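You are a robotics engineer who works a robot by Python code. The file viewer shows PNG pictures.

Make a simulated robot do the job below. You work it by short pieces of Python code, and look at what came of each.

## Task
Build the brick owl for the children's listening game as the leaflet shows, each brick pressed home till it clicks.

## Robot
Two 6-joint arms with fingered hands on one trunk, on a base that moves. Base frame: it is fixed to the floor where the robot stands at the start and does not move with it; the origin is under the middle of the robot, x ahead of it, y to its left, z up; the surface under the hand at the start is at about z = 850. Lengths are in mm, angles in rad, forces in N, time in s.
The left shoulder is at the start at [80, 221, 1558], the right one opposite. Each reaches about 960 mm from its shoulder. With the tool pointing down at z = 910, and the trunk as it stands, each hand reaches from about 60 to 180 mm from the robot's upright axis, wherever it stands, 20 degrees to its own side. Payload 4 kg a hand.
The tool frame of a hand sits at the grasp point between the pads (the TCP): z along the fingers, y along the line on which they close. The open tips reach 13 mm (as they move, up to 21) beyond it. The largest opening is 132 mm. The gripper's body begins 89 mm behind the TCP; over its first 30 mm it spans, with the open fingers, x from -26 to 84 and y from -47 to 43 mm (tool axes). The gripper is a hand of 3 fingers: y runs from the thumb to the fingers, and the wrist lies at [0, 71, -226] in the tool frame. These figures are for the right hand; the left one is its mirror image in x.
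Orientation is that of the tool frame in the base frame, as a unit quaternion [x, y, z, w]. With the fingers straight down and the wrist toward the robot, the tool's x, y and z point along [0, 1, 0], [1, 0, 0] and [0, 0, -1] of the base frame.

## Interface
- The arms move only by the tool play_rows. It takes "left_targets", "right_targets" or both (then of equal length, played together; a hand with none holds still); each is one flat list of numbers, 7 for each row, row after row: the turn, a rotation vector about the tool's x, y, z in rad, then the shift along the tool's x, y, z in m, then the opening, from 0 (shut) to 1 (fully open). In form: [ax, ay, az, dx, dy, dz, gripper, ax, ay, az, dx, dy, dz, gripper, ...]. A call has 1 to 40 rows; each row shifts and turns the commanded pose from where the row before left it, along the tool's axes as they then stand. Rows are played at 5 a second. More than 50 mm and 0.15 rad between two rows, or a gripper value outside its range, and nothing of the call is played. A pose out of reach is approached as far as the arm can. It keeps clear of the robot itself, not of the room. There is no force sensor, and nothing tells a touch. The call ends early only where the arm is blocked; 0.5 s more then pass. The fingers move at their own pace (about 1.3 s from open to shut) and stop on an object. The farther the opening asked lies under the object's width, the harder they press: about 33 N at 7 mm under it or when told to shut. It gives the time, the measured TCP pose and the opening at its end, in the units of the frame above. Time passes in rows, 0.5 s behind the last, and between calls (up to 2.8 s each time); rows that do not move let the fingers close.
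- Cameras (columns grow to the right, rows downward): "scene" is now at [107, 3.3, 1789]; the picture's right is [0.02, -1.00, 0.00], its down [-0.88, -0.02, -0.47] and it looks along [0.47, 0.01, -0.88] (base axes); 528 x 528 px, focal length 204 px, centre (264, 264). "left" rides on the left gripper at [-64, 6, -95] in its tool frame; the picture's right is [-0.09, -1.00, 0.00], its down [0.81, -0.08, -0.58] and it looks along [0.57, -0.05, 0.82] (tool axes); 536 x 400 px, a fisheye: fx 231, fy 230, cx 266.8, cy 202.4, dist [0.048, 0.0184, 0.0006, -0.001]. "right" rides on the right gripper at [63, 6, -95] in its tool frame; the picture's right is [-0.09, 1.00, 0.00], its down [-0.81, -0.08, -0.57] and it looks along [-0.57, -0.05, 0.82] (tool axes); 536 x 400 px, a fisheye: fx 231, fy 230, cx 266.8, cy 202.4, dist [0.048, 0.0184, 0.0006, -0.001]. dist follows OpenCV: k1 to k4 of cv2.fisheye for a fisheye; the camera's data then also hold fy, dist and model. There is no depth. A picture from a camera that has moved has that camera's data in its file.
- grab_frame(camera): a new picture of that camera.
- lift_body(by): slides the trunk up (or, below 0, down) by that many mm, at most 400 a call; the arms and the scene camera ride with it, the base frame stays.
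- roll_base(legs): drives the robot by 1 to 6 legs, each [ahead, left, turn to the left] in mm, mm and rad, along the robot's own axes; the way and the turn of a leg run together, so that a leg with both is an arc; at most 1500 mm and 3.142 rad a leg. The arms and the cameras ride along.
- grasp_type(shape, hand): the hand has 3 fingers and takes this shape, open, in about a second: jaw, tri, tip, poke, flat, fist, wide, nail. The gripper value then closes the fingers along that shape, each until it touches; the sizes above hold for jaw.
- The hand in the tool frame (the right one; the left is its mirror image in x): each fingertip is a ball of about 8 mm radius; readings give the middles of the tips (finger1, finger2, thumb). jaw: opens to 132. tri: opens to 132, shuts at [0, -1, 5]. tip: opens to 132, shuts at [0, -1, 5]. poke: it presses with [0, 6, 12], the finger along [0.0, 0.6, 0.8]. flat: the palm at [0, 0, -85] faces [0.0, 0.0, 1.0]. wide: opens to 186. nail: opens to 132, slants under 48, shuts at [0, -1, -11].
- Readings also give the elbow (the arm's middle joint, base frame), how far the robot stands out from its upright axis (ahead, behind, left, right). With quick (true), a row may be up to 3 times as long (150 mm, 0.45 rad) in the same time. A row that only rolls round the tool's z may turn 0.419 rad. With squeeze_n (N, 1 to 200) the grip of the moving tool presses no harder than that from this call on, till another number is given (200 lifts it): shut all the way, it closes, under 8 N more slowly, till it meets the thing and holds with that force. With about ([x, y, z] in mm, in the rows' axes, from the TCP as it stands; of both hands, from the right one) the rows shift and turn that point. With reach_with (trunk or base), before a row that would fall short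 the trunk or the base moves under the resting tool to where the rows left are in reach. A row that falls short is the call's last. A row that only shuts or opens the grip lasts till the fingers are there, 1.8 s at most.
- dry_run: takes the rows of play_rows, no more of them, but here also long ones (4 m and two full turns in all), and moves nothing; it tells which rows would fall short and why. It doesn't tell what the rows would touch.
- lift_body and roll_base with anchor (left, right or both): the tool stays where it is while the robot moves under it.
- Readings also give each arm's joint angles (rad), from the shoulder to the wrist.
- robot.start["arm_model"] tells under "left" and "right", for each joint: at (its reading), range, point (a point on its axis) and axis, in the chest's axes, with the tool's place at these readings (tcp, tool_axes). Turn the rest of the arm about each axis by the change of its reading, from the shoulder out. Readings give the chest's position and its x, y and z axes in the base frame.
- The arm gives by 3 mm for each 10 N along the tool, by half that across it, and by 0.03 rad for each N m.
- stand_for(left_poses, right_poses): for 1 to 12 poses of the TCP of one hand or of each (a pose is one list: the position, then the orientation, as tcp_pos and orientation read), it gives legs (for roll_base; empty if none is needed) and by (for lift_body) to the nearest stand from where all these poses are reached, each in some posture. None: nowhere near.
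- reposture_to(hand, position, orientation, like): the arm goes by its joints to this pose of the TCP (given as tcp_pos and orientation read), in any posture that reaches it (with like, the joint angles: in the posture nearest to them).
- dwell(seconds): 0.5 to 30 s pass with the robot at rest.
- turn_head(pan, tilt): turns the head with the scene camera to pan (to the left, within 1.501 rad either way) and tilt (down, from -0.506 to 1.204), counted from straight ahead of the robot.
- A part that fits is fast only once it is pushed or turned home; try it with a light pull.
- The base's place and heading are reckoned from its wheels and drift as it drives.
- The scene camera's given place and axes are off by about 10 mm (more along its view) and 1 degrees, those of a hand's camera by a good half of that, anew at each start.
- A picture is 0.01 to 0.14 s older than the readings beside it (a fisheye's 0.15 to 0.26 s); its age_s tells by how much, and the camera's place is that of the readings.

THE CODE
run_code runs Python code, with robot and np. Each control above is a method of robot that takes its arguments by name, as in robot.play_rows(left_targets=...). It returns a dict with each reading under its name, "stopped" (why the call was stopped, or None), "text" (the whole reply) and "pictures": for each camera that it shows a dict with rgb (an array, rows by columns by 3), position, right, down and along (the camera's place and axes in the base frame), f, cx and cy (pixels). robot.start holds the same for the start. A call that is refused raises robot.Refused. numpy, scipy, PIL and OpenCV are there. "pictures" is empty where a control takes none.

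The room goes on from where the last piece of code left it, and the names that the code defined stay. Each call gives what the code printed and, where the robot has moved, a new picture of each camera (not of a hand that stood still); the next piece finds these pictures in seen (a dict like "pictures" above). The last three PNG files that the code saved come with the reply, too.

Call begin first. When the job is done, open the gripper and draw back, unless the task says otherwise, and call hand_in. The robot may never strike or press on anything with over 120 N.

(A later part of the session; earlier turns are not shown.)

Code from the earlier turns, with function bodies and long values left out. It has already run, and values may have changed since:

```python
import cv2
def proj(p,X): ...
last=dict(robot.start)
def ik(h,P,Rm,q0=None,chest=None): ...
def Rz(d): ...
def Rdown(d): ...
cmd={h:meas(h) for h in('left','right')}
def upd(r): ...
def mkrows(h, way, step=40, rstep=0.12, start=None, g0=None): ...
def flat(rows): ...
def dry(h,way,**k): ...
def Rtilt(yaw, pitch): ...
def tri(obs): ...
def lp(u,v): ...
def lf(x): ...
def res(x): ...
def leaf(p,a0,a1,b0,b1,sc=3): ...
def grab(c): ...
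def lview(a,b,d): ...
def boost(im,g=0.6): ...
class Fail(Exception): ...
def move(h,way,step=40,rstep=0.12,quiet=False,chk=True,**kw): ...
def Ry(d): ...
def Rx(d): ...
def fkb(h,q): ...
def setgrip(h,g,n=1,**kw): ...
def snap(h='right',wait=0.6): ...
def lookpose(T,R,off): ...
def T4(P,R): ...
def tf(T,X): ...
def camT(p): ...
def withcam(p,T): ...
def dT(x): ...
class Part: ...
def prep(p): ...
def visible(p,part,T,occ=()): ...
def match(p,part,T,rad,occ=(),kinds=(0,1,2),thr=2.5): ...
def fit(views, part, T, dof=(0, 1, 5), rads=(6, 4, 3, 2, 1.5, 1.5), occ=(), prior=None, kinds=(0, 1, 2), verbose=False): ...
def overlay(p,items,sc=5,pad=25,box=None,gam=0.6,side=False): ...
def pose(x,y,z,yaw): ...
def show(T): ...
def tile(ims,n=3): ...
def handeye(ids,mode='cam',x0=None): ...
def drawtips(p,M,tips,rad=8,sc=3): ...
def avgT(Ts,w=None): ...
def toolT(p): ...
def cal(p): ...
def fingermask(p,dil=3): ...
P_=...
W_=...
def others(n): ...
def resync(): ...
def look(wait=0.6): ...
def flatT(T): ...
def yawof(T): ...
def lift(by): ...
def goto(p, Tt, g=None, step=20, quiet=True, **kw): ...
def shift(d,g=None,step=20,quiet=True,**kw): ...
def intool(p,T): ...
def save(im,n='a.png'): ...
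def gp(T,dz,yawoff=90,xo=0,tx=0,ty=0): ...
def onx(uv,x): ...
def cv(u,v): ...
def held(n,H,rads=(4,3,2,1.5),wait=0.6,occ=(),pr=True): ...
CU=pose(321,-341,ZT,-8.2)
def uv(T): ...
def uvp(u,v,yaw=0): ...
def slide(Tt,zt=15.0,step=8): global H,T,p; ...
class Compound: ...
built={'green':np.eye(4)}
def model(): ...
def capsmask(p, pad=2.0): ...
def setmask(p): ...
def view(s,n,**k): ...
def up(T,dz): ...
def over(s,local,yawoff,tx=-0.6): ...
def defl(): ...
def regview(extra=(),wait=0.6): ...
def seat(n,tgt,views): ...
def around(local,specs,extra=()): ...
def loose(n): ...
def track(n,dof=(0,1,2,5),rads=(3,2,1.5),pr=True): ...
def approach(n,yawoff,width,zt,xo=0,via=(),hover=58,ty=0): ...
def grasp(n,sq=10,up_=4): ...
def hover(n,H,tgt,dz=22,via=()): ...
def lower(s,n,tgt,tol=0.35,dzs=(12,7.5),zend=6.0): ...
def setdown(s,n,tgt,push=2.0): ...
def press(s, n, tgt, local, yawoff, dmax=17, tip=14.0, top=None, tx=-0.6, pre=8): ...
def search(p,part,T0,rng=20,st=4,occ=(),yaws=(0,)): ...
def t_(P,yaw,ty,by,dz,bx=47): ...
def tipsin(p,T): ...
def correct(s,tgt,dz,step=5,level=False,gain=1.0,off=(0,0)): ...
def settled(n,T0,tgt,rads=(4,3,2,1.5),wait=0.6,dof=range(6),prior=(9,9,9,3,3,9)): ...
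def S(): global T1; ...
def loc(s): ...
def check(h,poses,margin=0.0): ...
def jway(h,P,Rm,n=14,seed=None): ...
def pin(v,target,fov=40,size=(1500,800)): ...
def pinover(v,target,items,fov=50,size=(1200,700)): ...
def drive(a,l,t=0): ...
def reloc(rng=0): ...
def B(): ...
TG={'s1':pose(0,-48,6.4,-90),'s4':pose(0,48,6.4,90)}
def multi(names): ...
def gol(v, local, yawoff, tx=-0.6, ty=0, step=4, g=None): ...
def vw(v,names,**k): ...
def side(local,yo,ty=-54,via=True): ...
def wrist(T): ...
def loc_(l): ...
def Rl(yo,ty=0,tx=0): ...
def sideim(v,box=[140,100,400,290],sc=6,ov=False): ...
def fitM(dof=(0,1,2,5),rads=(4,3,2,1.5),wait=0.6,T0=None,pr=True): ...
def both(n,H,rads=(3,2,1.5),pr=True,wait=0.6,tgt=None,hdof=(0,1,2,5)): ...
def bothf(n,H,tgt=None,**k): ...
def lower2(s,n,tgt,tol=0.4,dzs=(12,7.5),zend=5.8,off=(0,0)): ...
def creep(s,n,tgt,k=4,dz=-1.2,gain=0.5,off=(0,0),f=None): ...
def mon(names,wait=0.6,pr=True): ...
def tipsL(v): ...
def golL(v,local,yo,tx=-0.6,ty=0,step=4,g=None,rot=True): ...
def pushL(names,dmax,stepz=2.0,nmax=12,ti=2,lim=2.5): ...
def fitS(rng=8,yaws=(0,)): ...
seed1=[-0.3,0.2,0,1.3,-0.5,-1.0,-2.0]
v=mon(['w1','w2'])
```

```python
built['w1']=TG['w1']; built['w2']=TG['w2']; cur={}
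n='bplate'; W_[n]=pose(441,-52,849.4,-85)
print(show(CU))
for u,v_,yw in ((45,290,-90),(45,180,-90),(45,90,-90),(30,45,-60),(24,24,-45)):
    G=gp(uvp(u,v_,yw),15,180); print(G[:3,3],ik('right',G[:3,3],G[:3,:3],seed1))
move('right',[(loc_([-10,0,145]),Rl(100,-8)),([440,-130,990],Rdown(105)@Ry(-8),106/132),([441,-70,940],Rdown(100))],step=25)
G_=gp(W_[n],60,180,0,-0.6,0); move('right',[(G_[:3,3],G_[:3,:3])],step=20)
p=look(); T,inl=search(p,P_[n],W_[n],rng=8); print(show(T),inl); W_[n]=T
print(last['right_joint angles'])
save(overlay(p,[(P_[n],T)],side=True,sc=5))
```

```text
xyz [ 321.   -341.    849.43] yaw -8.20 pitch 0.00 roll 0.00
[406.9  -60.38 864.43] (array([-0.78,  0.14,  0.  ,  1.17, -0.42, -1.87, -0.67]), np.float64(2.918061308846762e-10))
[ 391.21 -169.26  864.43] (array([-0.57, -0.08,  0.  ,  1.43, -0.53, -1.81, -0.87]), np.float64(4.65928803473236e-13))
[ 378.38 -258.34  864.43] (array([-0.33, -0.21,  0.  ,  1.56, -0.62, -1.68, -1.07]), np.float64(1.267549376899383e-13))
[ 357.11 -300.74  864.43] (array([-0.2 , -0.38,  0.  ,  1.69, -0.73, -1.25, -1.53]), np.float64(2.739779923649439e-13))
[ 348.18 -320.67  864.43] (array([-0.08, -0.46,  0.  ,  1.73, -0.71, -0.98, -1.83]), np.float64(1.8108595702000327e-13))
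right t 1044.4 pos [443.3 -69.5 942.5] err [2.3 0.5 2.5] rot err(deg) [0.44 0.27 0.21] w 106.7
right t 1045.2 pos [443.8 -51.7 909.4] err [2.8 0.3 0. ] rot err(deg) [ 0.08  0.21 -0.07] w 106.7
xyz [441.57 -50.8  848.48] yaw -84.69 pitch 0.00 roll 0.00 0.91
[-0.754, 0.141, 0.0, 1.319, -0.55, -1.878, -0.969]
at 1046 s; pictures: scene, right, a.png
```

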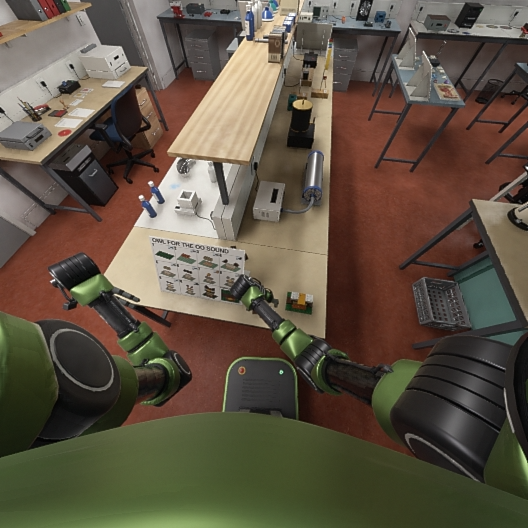

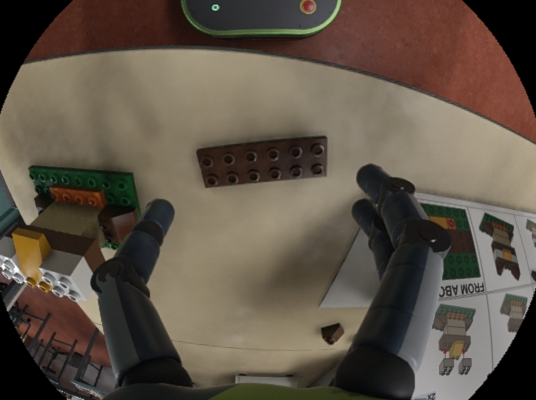

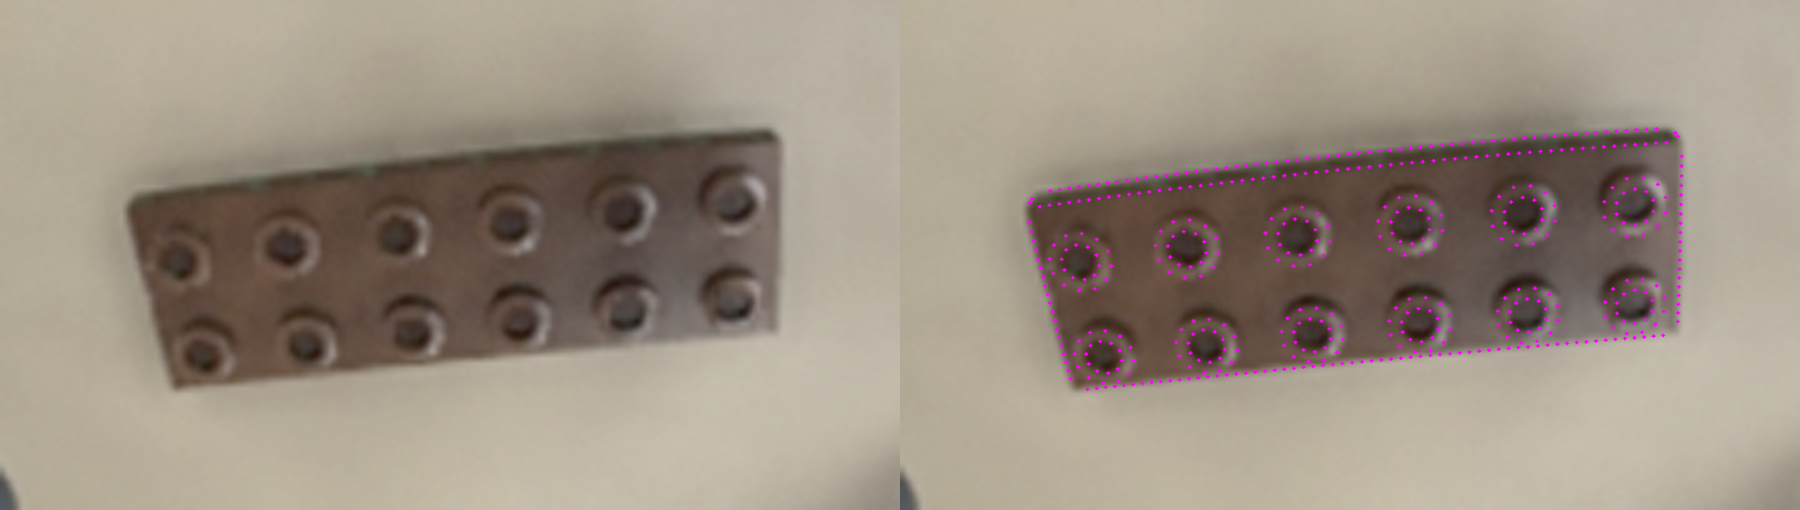

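```python
for z,st in((40,10),(24,5),(17,3),(15,2)):
    goto(p,gp(T,z,180,0,-0.6,0),step=st); p,T=track(n); print('   d %.1f'%defl(), p['tips'].tolist())
for k in range(2):
    shift([0,0,-1.0],step=1); p,T=track(n); print('   d %.1f'%defl(), p['tips'].tolist())
save(overlay(p,[(P_[n],T)],side=True,sc=4))
```

```text
bplate cmd z 887.8 xyz [440.58 -51.67 849.3 ] yaw -84.73 pitch 0.00 roll 0.00 in tool [ 0.58 -1.29 39.03] 0.172 0.88 473 w 106.7
   d 1.0 [[12.4, 60.7, 5.1], [-12.4, 60.5, 5.4], [0.0, -62.9, 3.9]]
bplate cmd z 872.7 xyz [441.59 -50.76 849.83] yaw -84.64 pitch 0.00 roll 0.00 in tool [-0.2  -0.38 24.12] 0.21 0.88 466 w 106.7
   d 0.8 [[12.4, 60.7, 5.1], [-12.4, 60.5, 5.4], [0.0, -62.9, 3.9]]
bplate cmd z 865.6 xyz [440.79 -52.24 848.91] yaw -84.74 pitch 0.00 roll 0.00 in tool [-0.45  0.13 16.76] 0.21 0.86 465 w 106.7
   d 0.3 [[12.4, 60.7, 5.1], [-12.4, 60.5, 5.4], [0.0, -62.9, 3.9]]
bplate cmd z 863.9 xyz [438.79 -52.1  850.28] yaw -84.59 pitch 0.00 roll 0.00 in tool [ 2.67 -0.89 15.16] 0.262 0.59 465 w 106.7
Traceback (most recent call last):
  File "code150", line 2, in <module>
    goto(p,gp(T,z,180,0,-0.6,0),step=st); p,T=track(n); print('   d %.1f'%defl(), p['tips'].tolist())
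                                              ~~~~~^^^
  File "code55", line 9, in track
    save(overlay(p,[(P_[n],T)],side=True,sc=4)); raise Fail('poor fit')
                                                 ^^^^^^^^^^^^^^^^^^^^^^
Fail: poor fit
at 1052 s; pictures: scene, right, a.png
```

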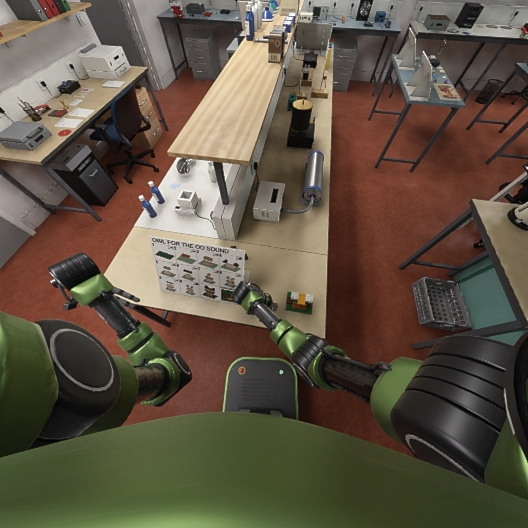

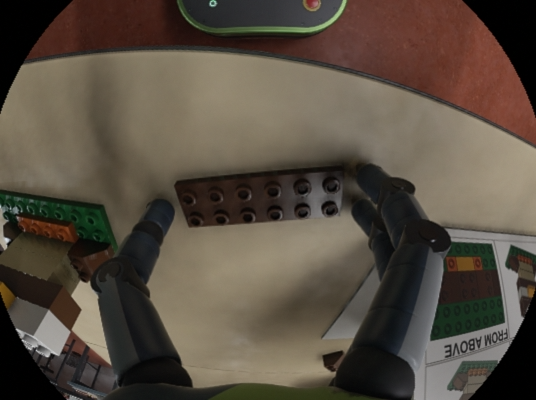

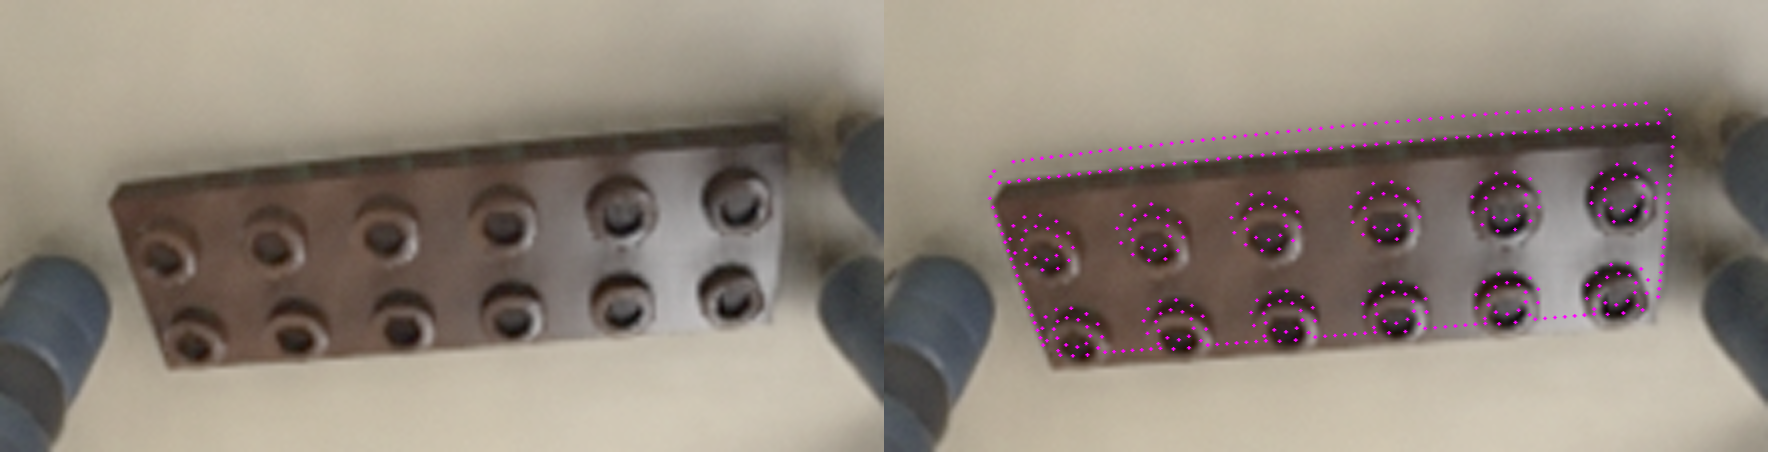

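```python
def mfit(p,part,T0,dof=(0,1,2,5),rads=(3,2,1.5),occ=(),prior=None,d=1.5):
    best=None; ax=p['tool'][:3,0].copy(); ax[2]=0; ax/=np.linalg.norm(ax)
    for a in (0,d,-d):
        T1=T0.copy(); T1[:3,3]+=ax*a
        T,i=fit([p],part,T1,dof=dof,rads=rads,occ=occ,prior=prior)
        if best is None or i['inl']>best[1]['inl']+0.02: best=(T,i)
        if a==0 and i['inl']>0.84: break
    return best
def track(n,dof=(0,1,2,5),rads=(3,2,1.5),pr=True):
    T0=W_[n] if len(dof)==6 else flatT(W_[n])
    p=look(); T,i=mfit(p,P_[n],T0,dof=dof,rads=rads,occ=loose(n),prior=[20,20,1.0 if len(dof)==4 else 9,1,1,30])
    if pr: print(n,'cmd z %.1f'%cmd['right'][0][2],show(T),'in tool',intool(p,T)[:3,3],i['med'],i['inl'],i['n'],'w',p['w'],'d %.1f'%defl())
    if i['inl']<0.6:
        save(overlay(p,[(P_[n],T)],side=True,sc=4)); raise Fail('poor fit')
    W_[n]=T
    return p,T
p,T=track(n); print(p['tips'].tolist())
goto(p,gp(T,14.2,180,0,-0.6,0),step=2); p,T=track(n); print(p['tips'].tolist())
shift([0,0,-1.0],step=1); p,T=track(n); print(p['tips'].tolist())
save(overlay(p,[(P_[n],T)],side=True,sc=4))
```

```text
bplate cmd z 863.9 xyz [441.94 -51.76 850.17] yaw -84.59 pitch 0.00 roll 0.00 in tool [-0.51 -0.75 15.22] 0.225 0.87 465 w 106.7 d 1.8
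[[12.4, 60.7, 5.1], [-12.4, 60.5, 5.4], [0.0, -62.9, 3.9]]
bplate cmd z 862.8 xyz [441.56 -51.58 849.83] yaw -84.75 pitch 0.00 roll 0.00 in tool [ 1.13 -0.51 14.36] 0.218 0.88 465 w 106.7 d 0.6
[[12.4, 60.7, 5.1], [-12.4, 60.5, 5.4], [0.0, -62.9, 3.9]]
bplate cmd z 861.8 xyz [441.32 -51.31 850.06] yaw -84.80 pitch 0.00 roll 0.00 in tool [ 1.1  -0.6  13.71] 0.225 0.83 465 w 106.2 d 1.8
[[12.4, 60.7, 5.1], [-11.3, 61.0, 6.2], [0.0, -62.9, 3.9]]
at 1055 s; pictures: scene, a.png
```

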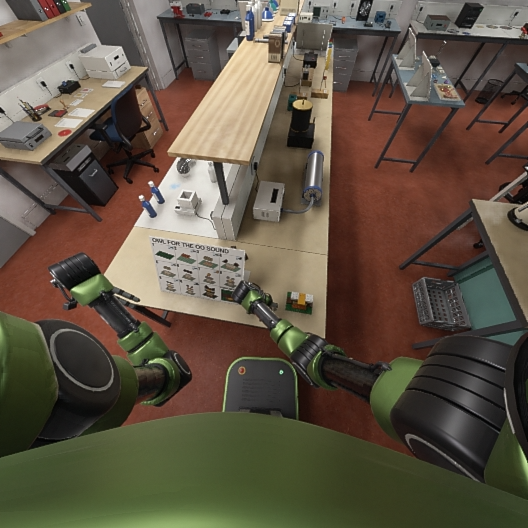

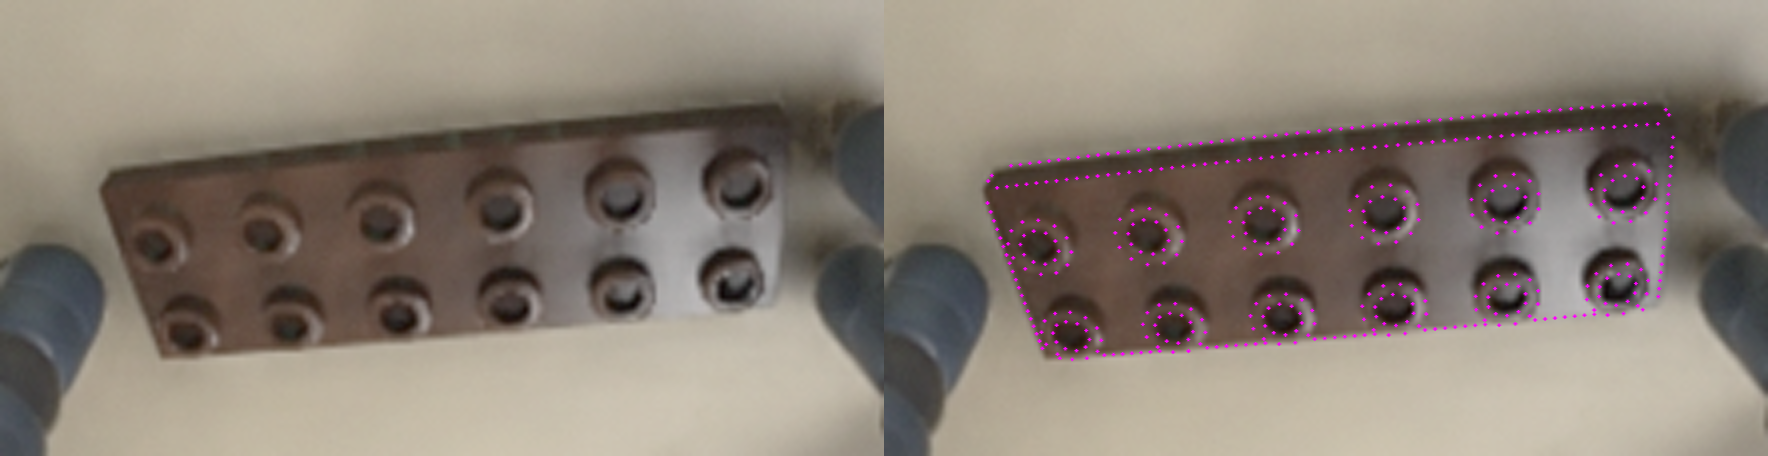

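```python
setgrip('right',89/132,n=3,squeeze_n=2.5); p,T=track(n); print(p['tips'].tolist())
H=intool(p,T)
shift([0,0,1.3],step=1); p,T=track(n); print(p['tips'].tolist()); H=intool(p,T)
print(uv(T))
slide(pose(425,-55,0,-88),zt=14.6,step=5)
slide(uvp(48,280,-90),zt=14.6,step=5)
save(overlay(p,[(P_[n],T)],side=True,sc=4))
```

```text
bplate cmd z 861.8 xyz [441.42 -51.2  850.04] yaw -84.44 pitch 0.00 roll 0.00 in tool [ 1.11 -0.54 14.29] 0.222 0.85 439 w 91.8 d 2.4
[[11.5, 52.7, 5.0], [-12.0, 54.2, 4.9], [0.3, -56.3, 4.7]]
bplate cmd z 863.1 xyz [441.33 -50.94 849.61] yaw -84.38 pitch 0.00 roll 0.00 in tool [ 1.08 -0.48 14.44] 0.216 0.87 438 w 92.0 d 1.2
[[11.5, 52.7, 5.0], [-12.0, 54.2, 4.9], [0.3, -56.3, 4.7]]
[ 77.73 304.26]
xyz [424.3  -56.26 849.85] yaw -87.15 pitch 0.00 roll 0.00 uv [ 61.64 296.56] in tool [ 0.9  -0.18 14.36] 0.221 0.87 w 92.1
xyz [407.49 -69.38 849.26] yaw -97.40 pitch 0.00 roll 0.00 uv [ 46.86 281.18] in tool [ 1.1   0.1  14.88] 0.21 0.86 w 92.0
at 1062 s; pictures: scene, right, a.png
```

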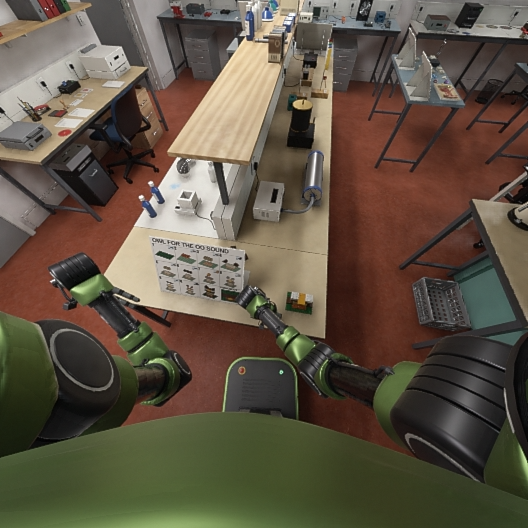

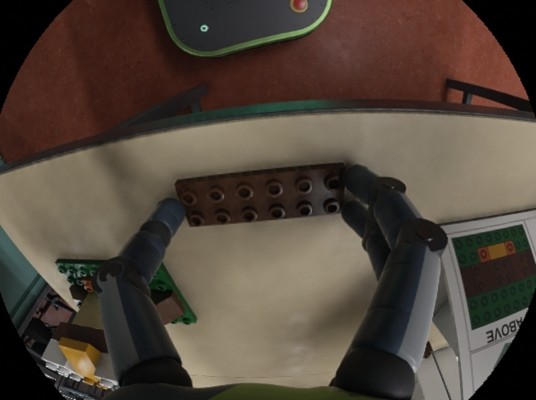

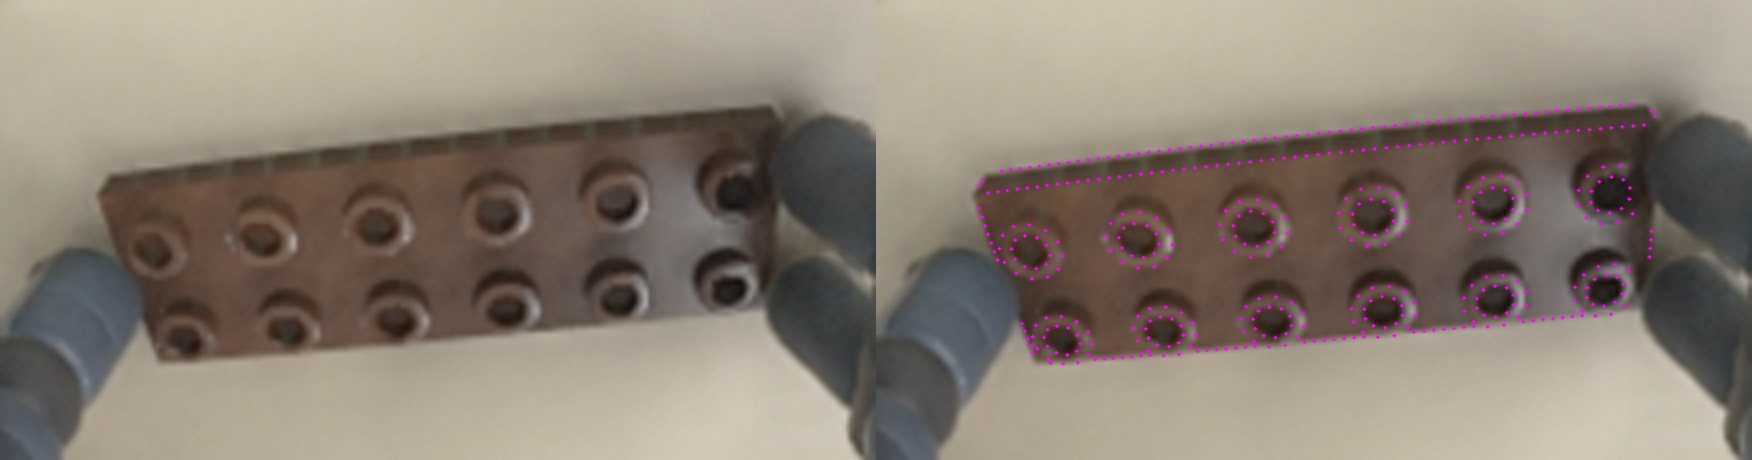

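```python
for v_ in (245,205,165,125,90):
    slide(uvp(46,v_,-90),zt=14.6,step=7)
def corner_ov(p,CU,sc=3):
    im=cv2.resize(boost(p['rgb'],0.8),None,fx=sc,fy=sc,interpolation=cv2.INTER_CUBIC)
    X=np.array([[a,0,0] for a in range(0,200,5)]+[[0,a,0] for a in range(0,200,5)],float)
    for u_,w_ in proj(p,tf(CU,X)): cv2.circle(im,(int((u_+.5)*sc),int((w_+.5)*sc)),1,(0,255,255),-1)
    return im
save(corner_ov(p,CU))
```

```text
xyz [ 398.07 -105.34  849.25] yaw -97.86 pitch 0.00 roll 0.00 uv [ 42.67 244.24] in tool [ 1.25  0.26 14.7 ] 0.215 0.86 w 92.0
xyz [ 396.13 -141.8   849.6 ] yaw -97.47 pitch 0.00 roll 0.00 uv [ 45.95 207.88] in tool [ 1.22  0.51 14.54] 0.215 0.84 w 91.7
xyz [ 389.58 -183.25  849.02] yaw -97.39 pitch 0.00 roll 0.00 uv [ 45.38 165.92] in tool [ 1.11  0.53 14.45] 0.207 0.87 w 91.8
xyz [ 383.18 -224.04  849.43] yaw -97.41 pitch 0.00 roll 0.00 uv [ 44.86 124.63] in tool [ 1.13  0.51 14.81] 0.21 0.85 w 91.7
xyz [ 378.27 -257.2   849.9 ] yaw -97.28 pitch 0.00 roll 0.00 uv [44.74 91.11] in tool [ 1.1   0.62 14.35] 0.217 0.87 w 91.7
at 1073 s; pictures: scene, right, a.png
```

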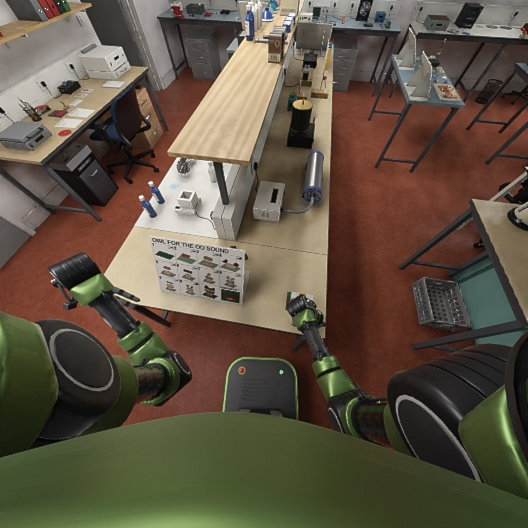

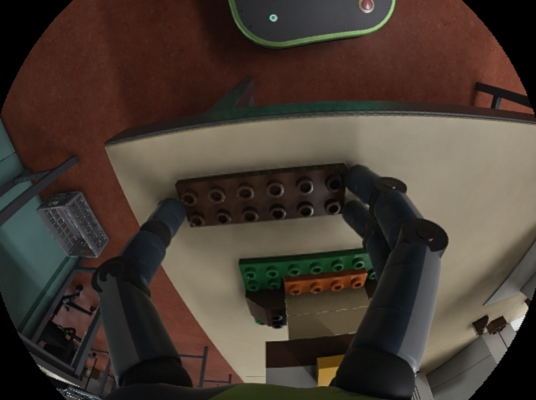

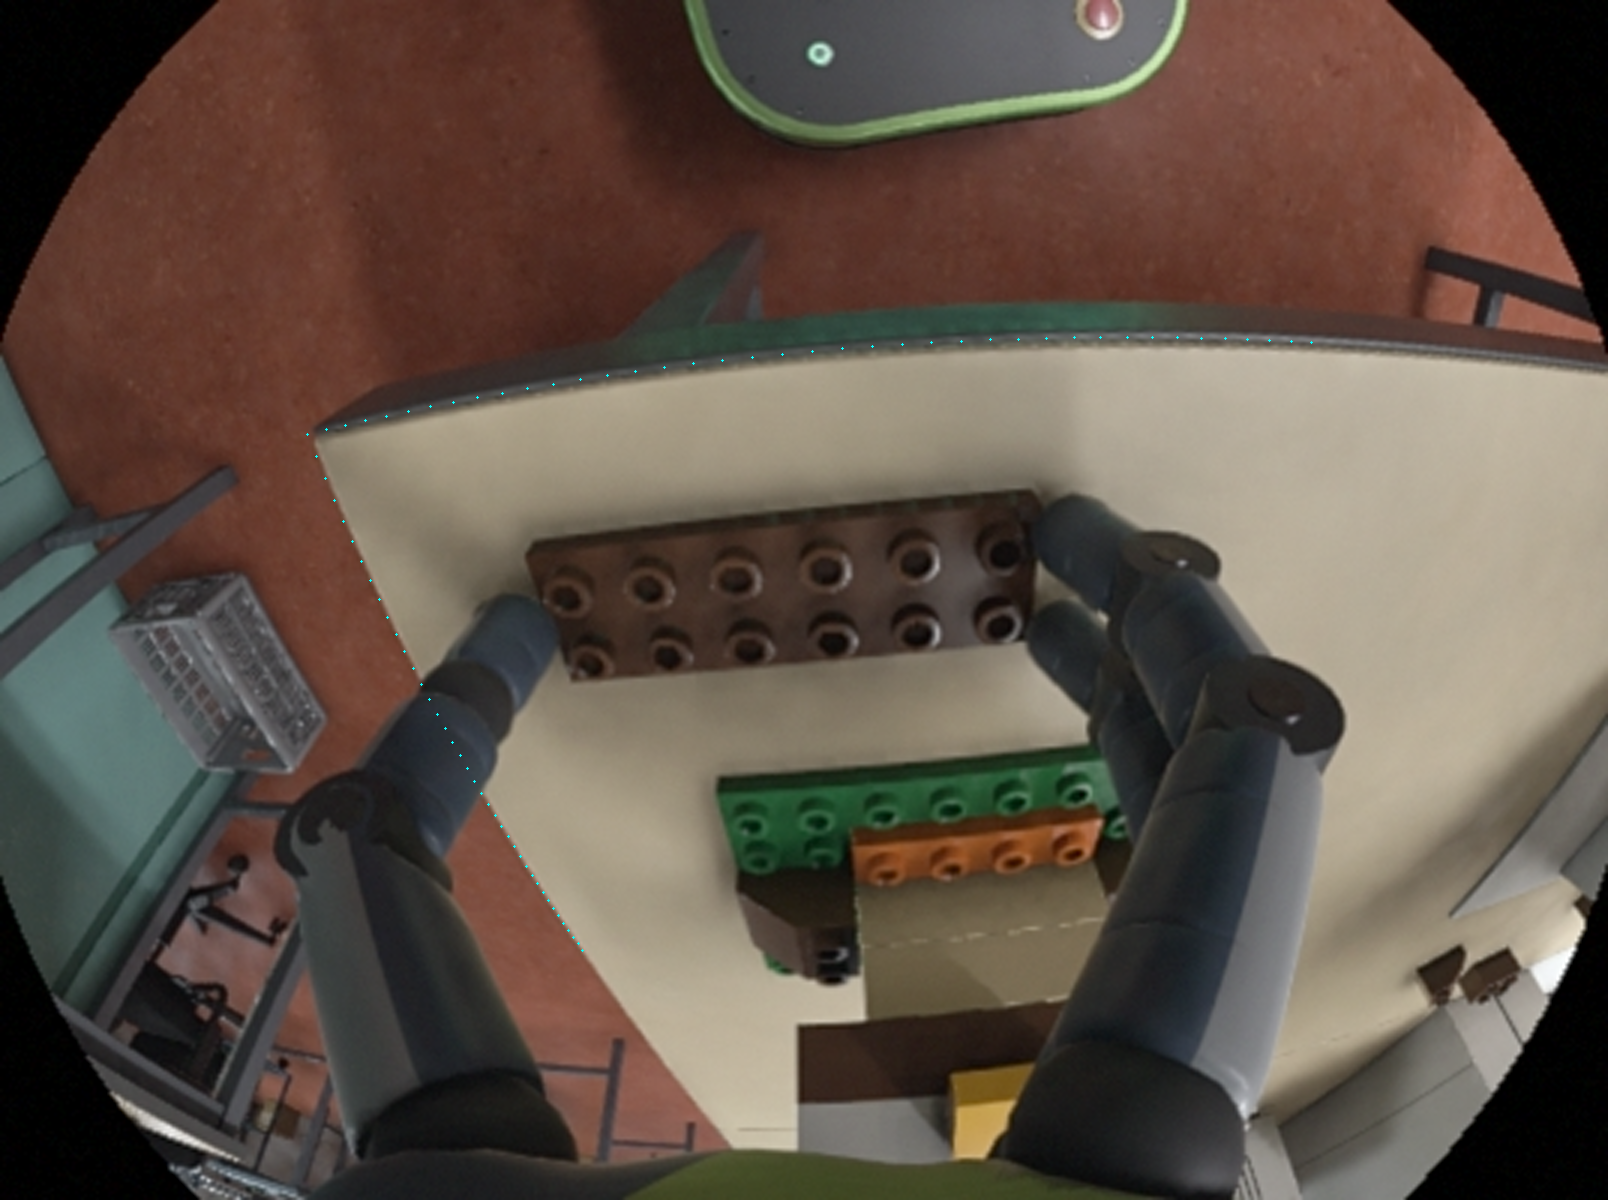

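```python
for u,v_,yw in ((44,68,-78),(40,50,-62),(34,36,-50),(28,28,-45),(25,25.5,-45)):
    slide(uvp(u,v_,yw),zt=14.6,step=4)
tips=tf(np.linalg.inv(CU)@p['tool'],p['tips']); print(tips)
save(corner_ov(p,CU))
```

```text
xyz [ 373.07 -280.57  849.8 ] yaw -85.82 pitch 0.00 roll 0.00 uv [42.92 67.24] in tool [ 1.12  0.57 14.51] 0.229 0.87 w 91.7
xyz [ 366.11 -297.76  848.89] yaw -70.00 pitch 0.00 roll 0.00 uv [38.49 49.23] in tool [ 0.87  0.52 14.58] 0.217 0.89 w 91.7
xyz [ 359.08 -308.77  848.7 ] yaw -57.69 pitch 0.00 roll 0.00 uv [33.09 37.33] in tool [ 0.6   0.62 13.99] 0.211 0.93 w 91.8
xyz [ 351.17 -316.92  849.91] yaw -52.63 pitch 0.00 roll 0.00 uv [26.43 28.14] in tool [ 0.76  0.53 14.71] 0.214 0.89 w 91.8
xyz [ 349.26 -320.09  849.26] yaw -52.70 pitch 0.00 roll 0.00 uv [24.98 24.72] in tool [ 0.68  0.12 14.05] 0.22 0.9 w 92.0
[[-21.07  54.78   8.39]
 [ -4.24  71.9    9.3 ]
 [ 64.32 -13.71   9.91]]
at 1083 s; pictures: scene, right, a.png
```

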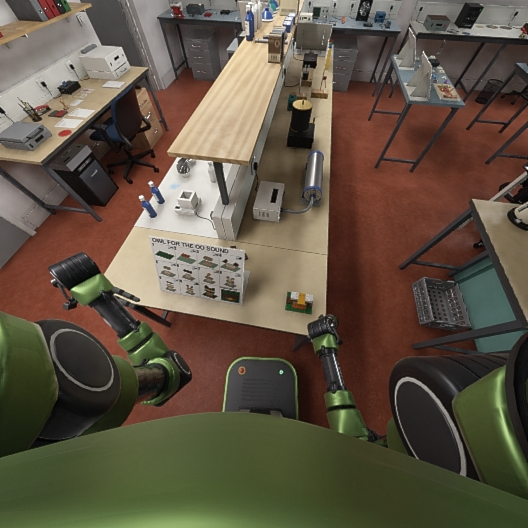

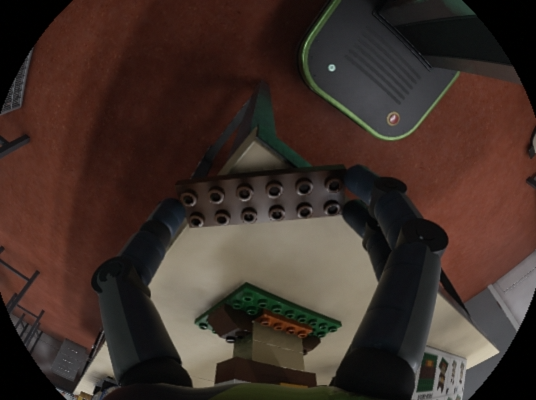

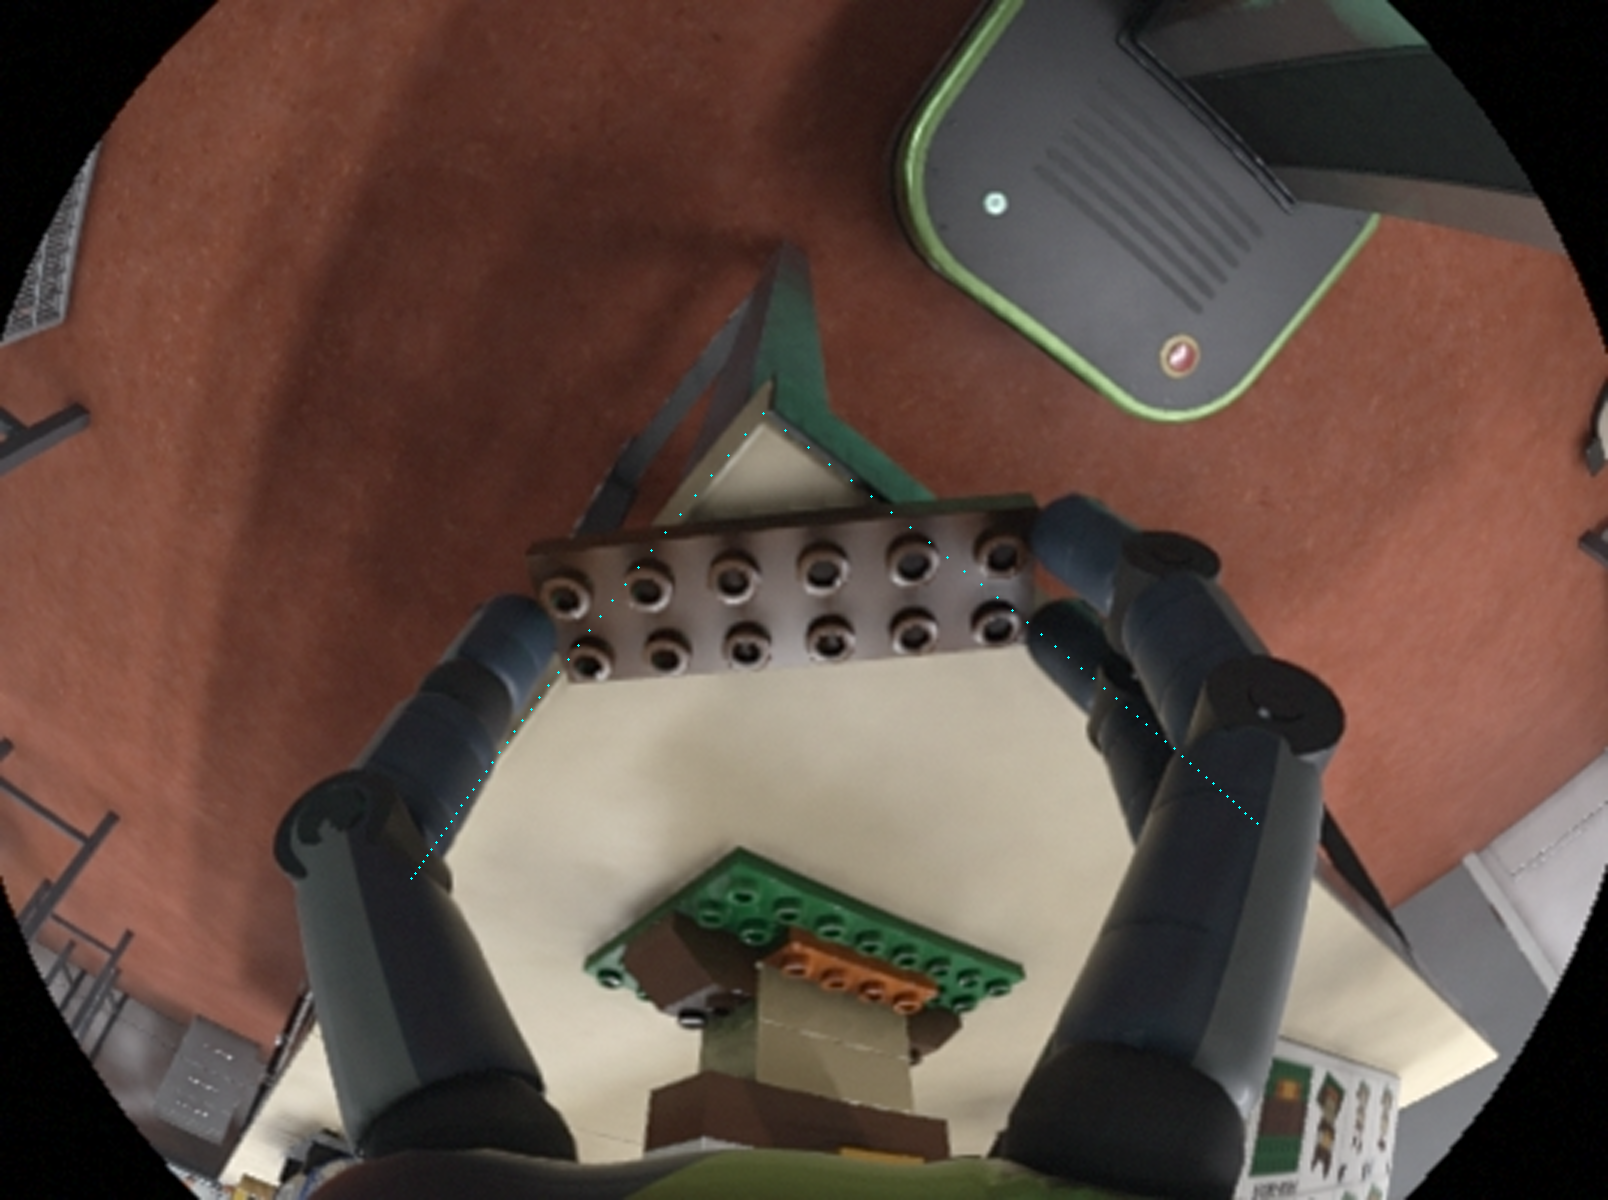

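```python
slide(uvp(21.5,25.5,-45),zt=14.6,step=3)
print(tf(np.linalg.inv(CU)@p['tool'],p['tips']))
setgrip('right',104/132,n=2,squeeze_n=200); p,T=track(n)
goto(p,gp(T,10.8,180,0,-0.6,0),step=1.5); p,T=track(n)
print(tf(np.linalg.inv(T)@p['tool'],p['tips']))
save(overlay(p,[(P_[n],T)],side=True,sc=4))
```

```text
xyz [ 345.15 -319.3   849.75] yaw -52.38 pitch 0.00 roll 0.00 uv [20.81 24.93] in tool [ 0.96 -0.17 14.52] 0.221 0.89 w 91.9
[[-24.39  54.36   9.57]
 [ -8.6   72.35  10.45]
 [ 60.16 -13.09  10.84]]
bplate cmd z 864.6 xyz [ 344.98 -319.26  849.79] yaw -52.42 pitch 0.00 roll 0.00 in tool [ 1.12 -0.08 14.04] 0.232 0.9 465 w 104.4 d -0.8
bplate cmd z 861.4 xyz [ 344.22 -318.19  849.79] yaw -52.52 pitch 0.00 roll 0.00 in tool [ 0.1  -0.14 10.28] 0.22 0.87 459 w 104.4 d -1.7
[[-59.52 -11.73   4.62]
 [-59.04  12.76   5.21]
 [ 60.64   0.44   5.73]]
at 1088 s; pictures: scene, right, a.png
```

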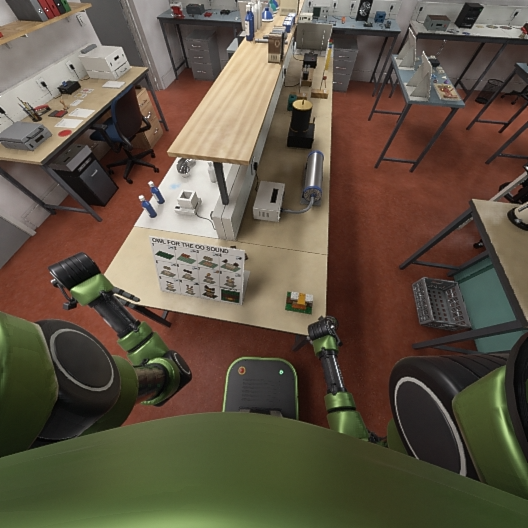

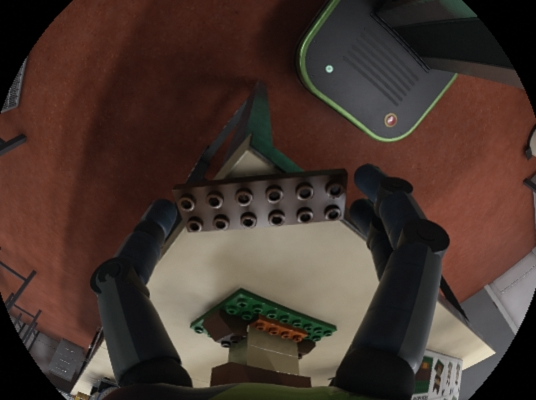

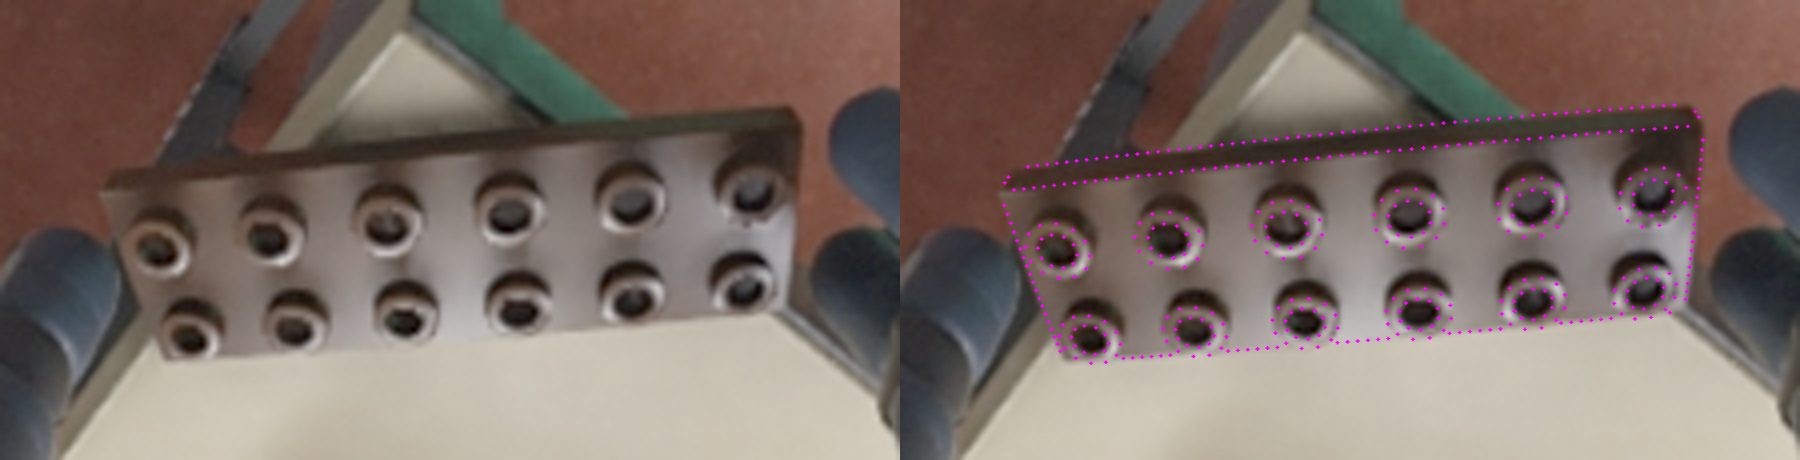

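```python
p,T,H=grasp(n,sq=5,up_=4)
H0=H.copy()
shift([8,8,4],step=3); p,T,H=held(n,H)
upd(robot.dwell(seconds=2)); p,T,H=held(n,H)
print(tf(np.linalg.inv(T)@p['tool'],p['tips']))
save(overlay(p,[(P_[n],T)],side=True,sc=4))
tgt=pose(0,0,89.6,-90)
for dz in (25,15,5):
    Tt=W_['green']@up(tgt,dz)@np.linalg.inv(H); print(Tt[:3,3],Tt[:3,1],ik('right',Tt[:3,3],Tt[:3,:3],seed1))
```

```text
bplate cmd z 861.4 xyz [ 343.67 -317.28  849.86] yaw -52.53 pitch 0.00 roll 0.00 in tool [-0.09  0.85 10.22] 0.22 0.89 412 w 91.7 d -1.7
t 1091.3 xyz [ 344.28 -318.1   852.85] yaw -52.56 pitch -0.09 roll 0.29 in tool [-0.17  0.86 10.27] 0.215 0.85 w 91.7
t 1093.1 xyz [ 353.08 -310.65  857.8 ] yaw -52.51 pitch -0.10 roll 0.07 in tool [-0.07  0.85 10.23] 0.215 0.85 w 91.7
t 1095.7 xyz [ 353.02 -310.69  857.78] yaw -52.53 pitch -0.11 roll 0.14 in tool [-0.1   0.84 10.25] 0.214 0.87 w 91.7
[[-53.97 -12.33   6.36]
 [-53.55  12.27   6.18]
 [ 55.23   0.05   5.06]]
[ 484.92 -233.07  974.53] [0.14 0.99 0.02] (array([-0.29,  0.02,  0.  ,  1.65, -0.66, -1.92, -1.3 ]), np.float64(8.295377929265867e-13))
[ 484.92 -233.07  964.53] [0.14 0.99 0.02] (array([-0.29,  0.02,  0.  ,  1.62, -0.65, -1.89, -1.28]), np.float64(3.5084376516750823e-13))
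[ 484.92 -233.07  954.53] [0.14 0.99 0.02] (array([-0.29,  0.02,  0.  ,  1.59, -0.64, -1.87, -1.26]), np.float64(2.6500636656825355e-13))
at 1096 s; pictures: scene, right, a.png
```

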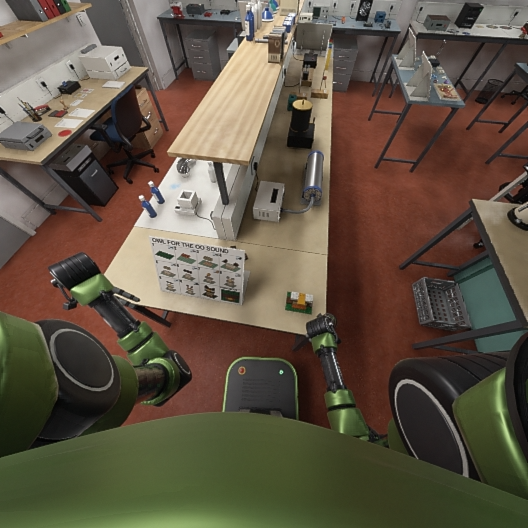

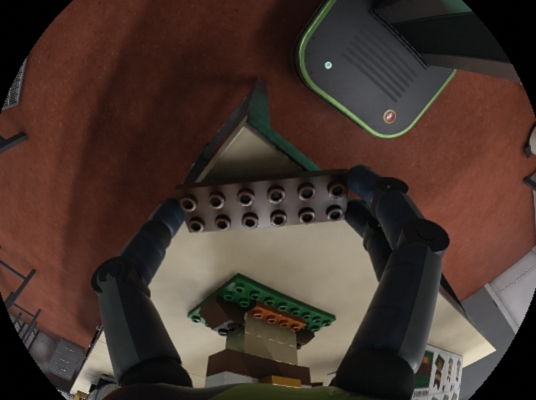

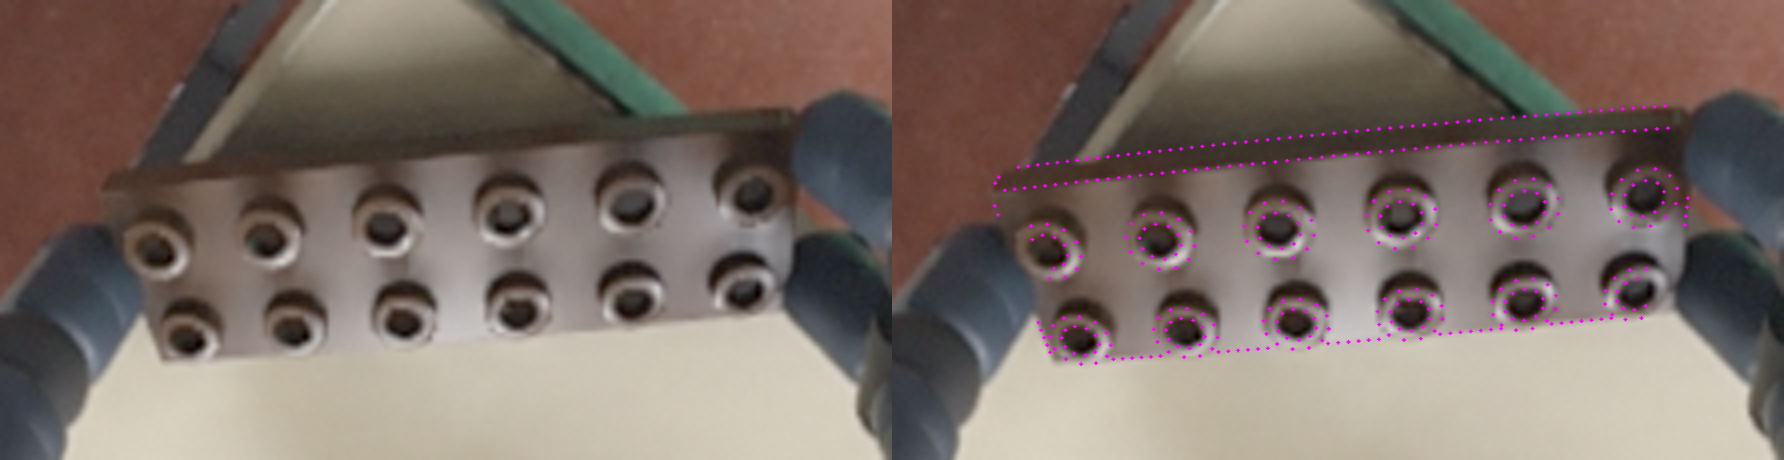

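```python
REF=['bar','beak','w1','w2']
s=hover(n,H,tgt,24,via=[([372,-275,885],Rdown(112),None,12),([380,-262,975],Rdown(105),None,15),([440,-240,978],Rdown(92),None,15)])
print(last['right_joint angles'])
for dz in (15,9):
    correct(s,tgt,dz,step=4); s=both(n,s['H'],tgt=tgt)
save(view(s,n))
```

```text
cmdz 973.5 err xyz [ 2.9   2.21 23.73] yaw 0.04 pitch 0.22 roll 0.06 (all [ 2.95  2.19 23.73] )| base [ 485.14 -230.79  849.25] -8.03 0.79 0.79 | H [-0.28  0.93 10.52] 0.83 d -0.5
[-0.291, 0.019, 0.0, 1.653, -0.653, -1.92, -1.295]
cmdz 964.8 err xyz [-2.06 -0.63 14.99] yaw 0.12 pitch 0.02 roll 0.12 (all [-2.02 -0.65 14.91] )| base [ 484.9  -231.65  850.58] -7.99 0.79 0.78 | H [-0.12  0.93 10.38] 0.84 d 0.3
cmdz 958.8 err xyz [-0.28 -0.76  8.24] yaw 0.11 pitch 0.04 roll 0.15 (all [-0.24 -0.73  8.14] )| base [ 484.6  -231.84  849.64] -8.03 0.79 0.79 | H [-0.21  0.95 10.48] 0.82 d -1.5
at 1104 s; pictures: scene, right, a.png
```

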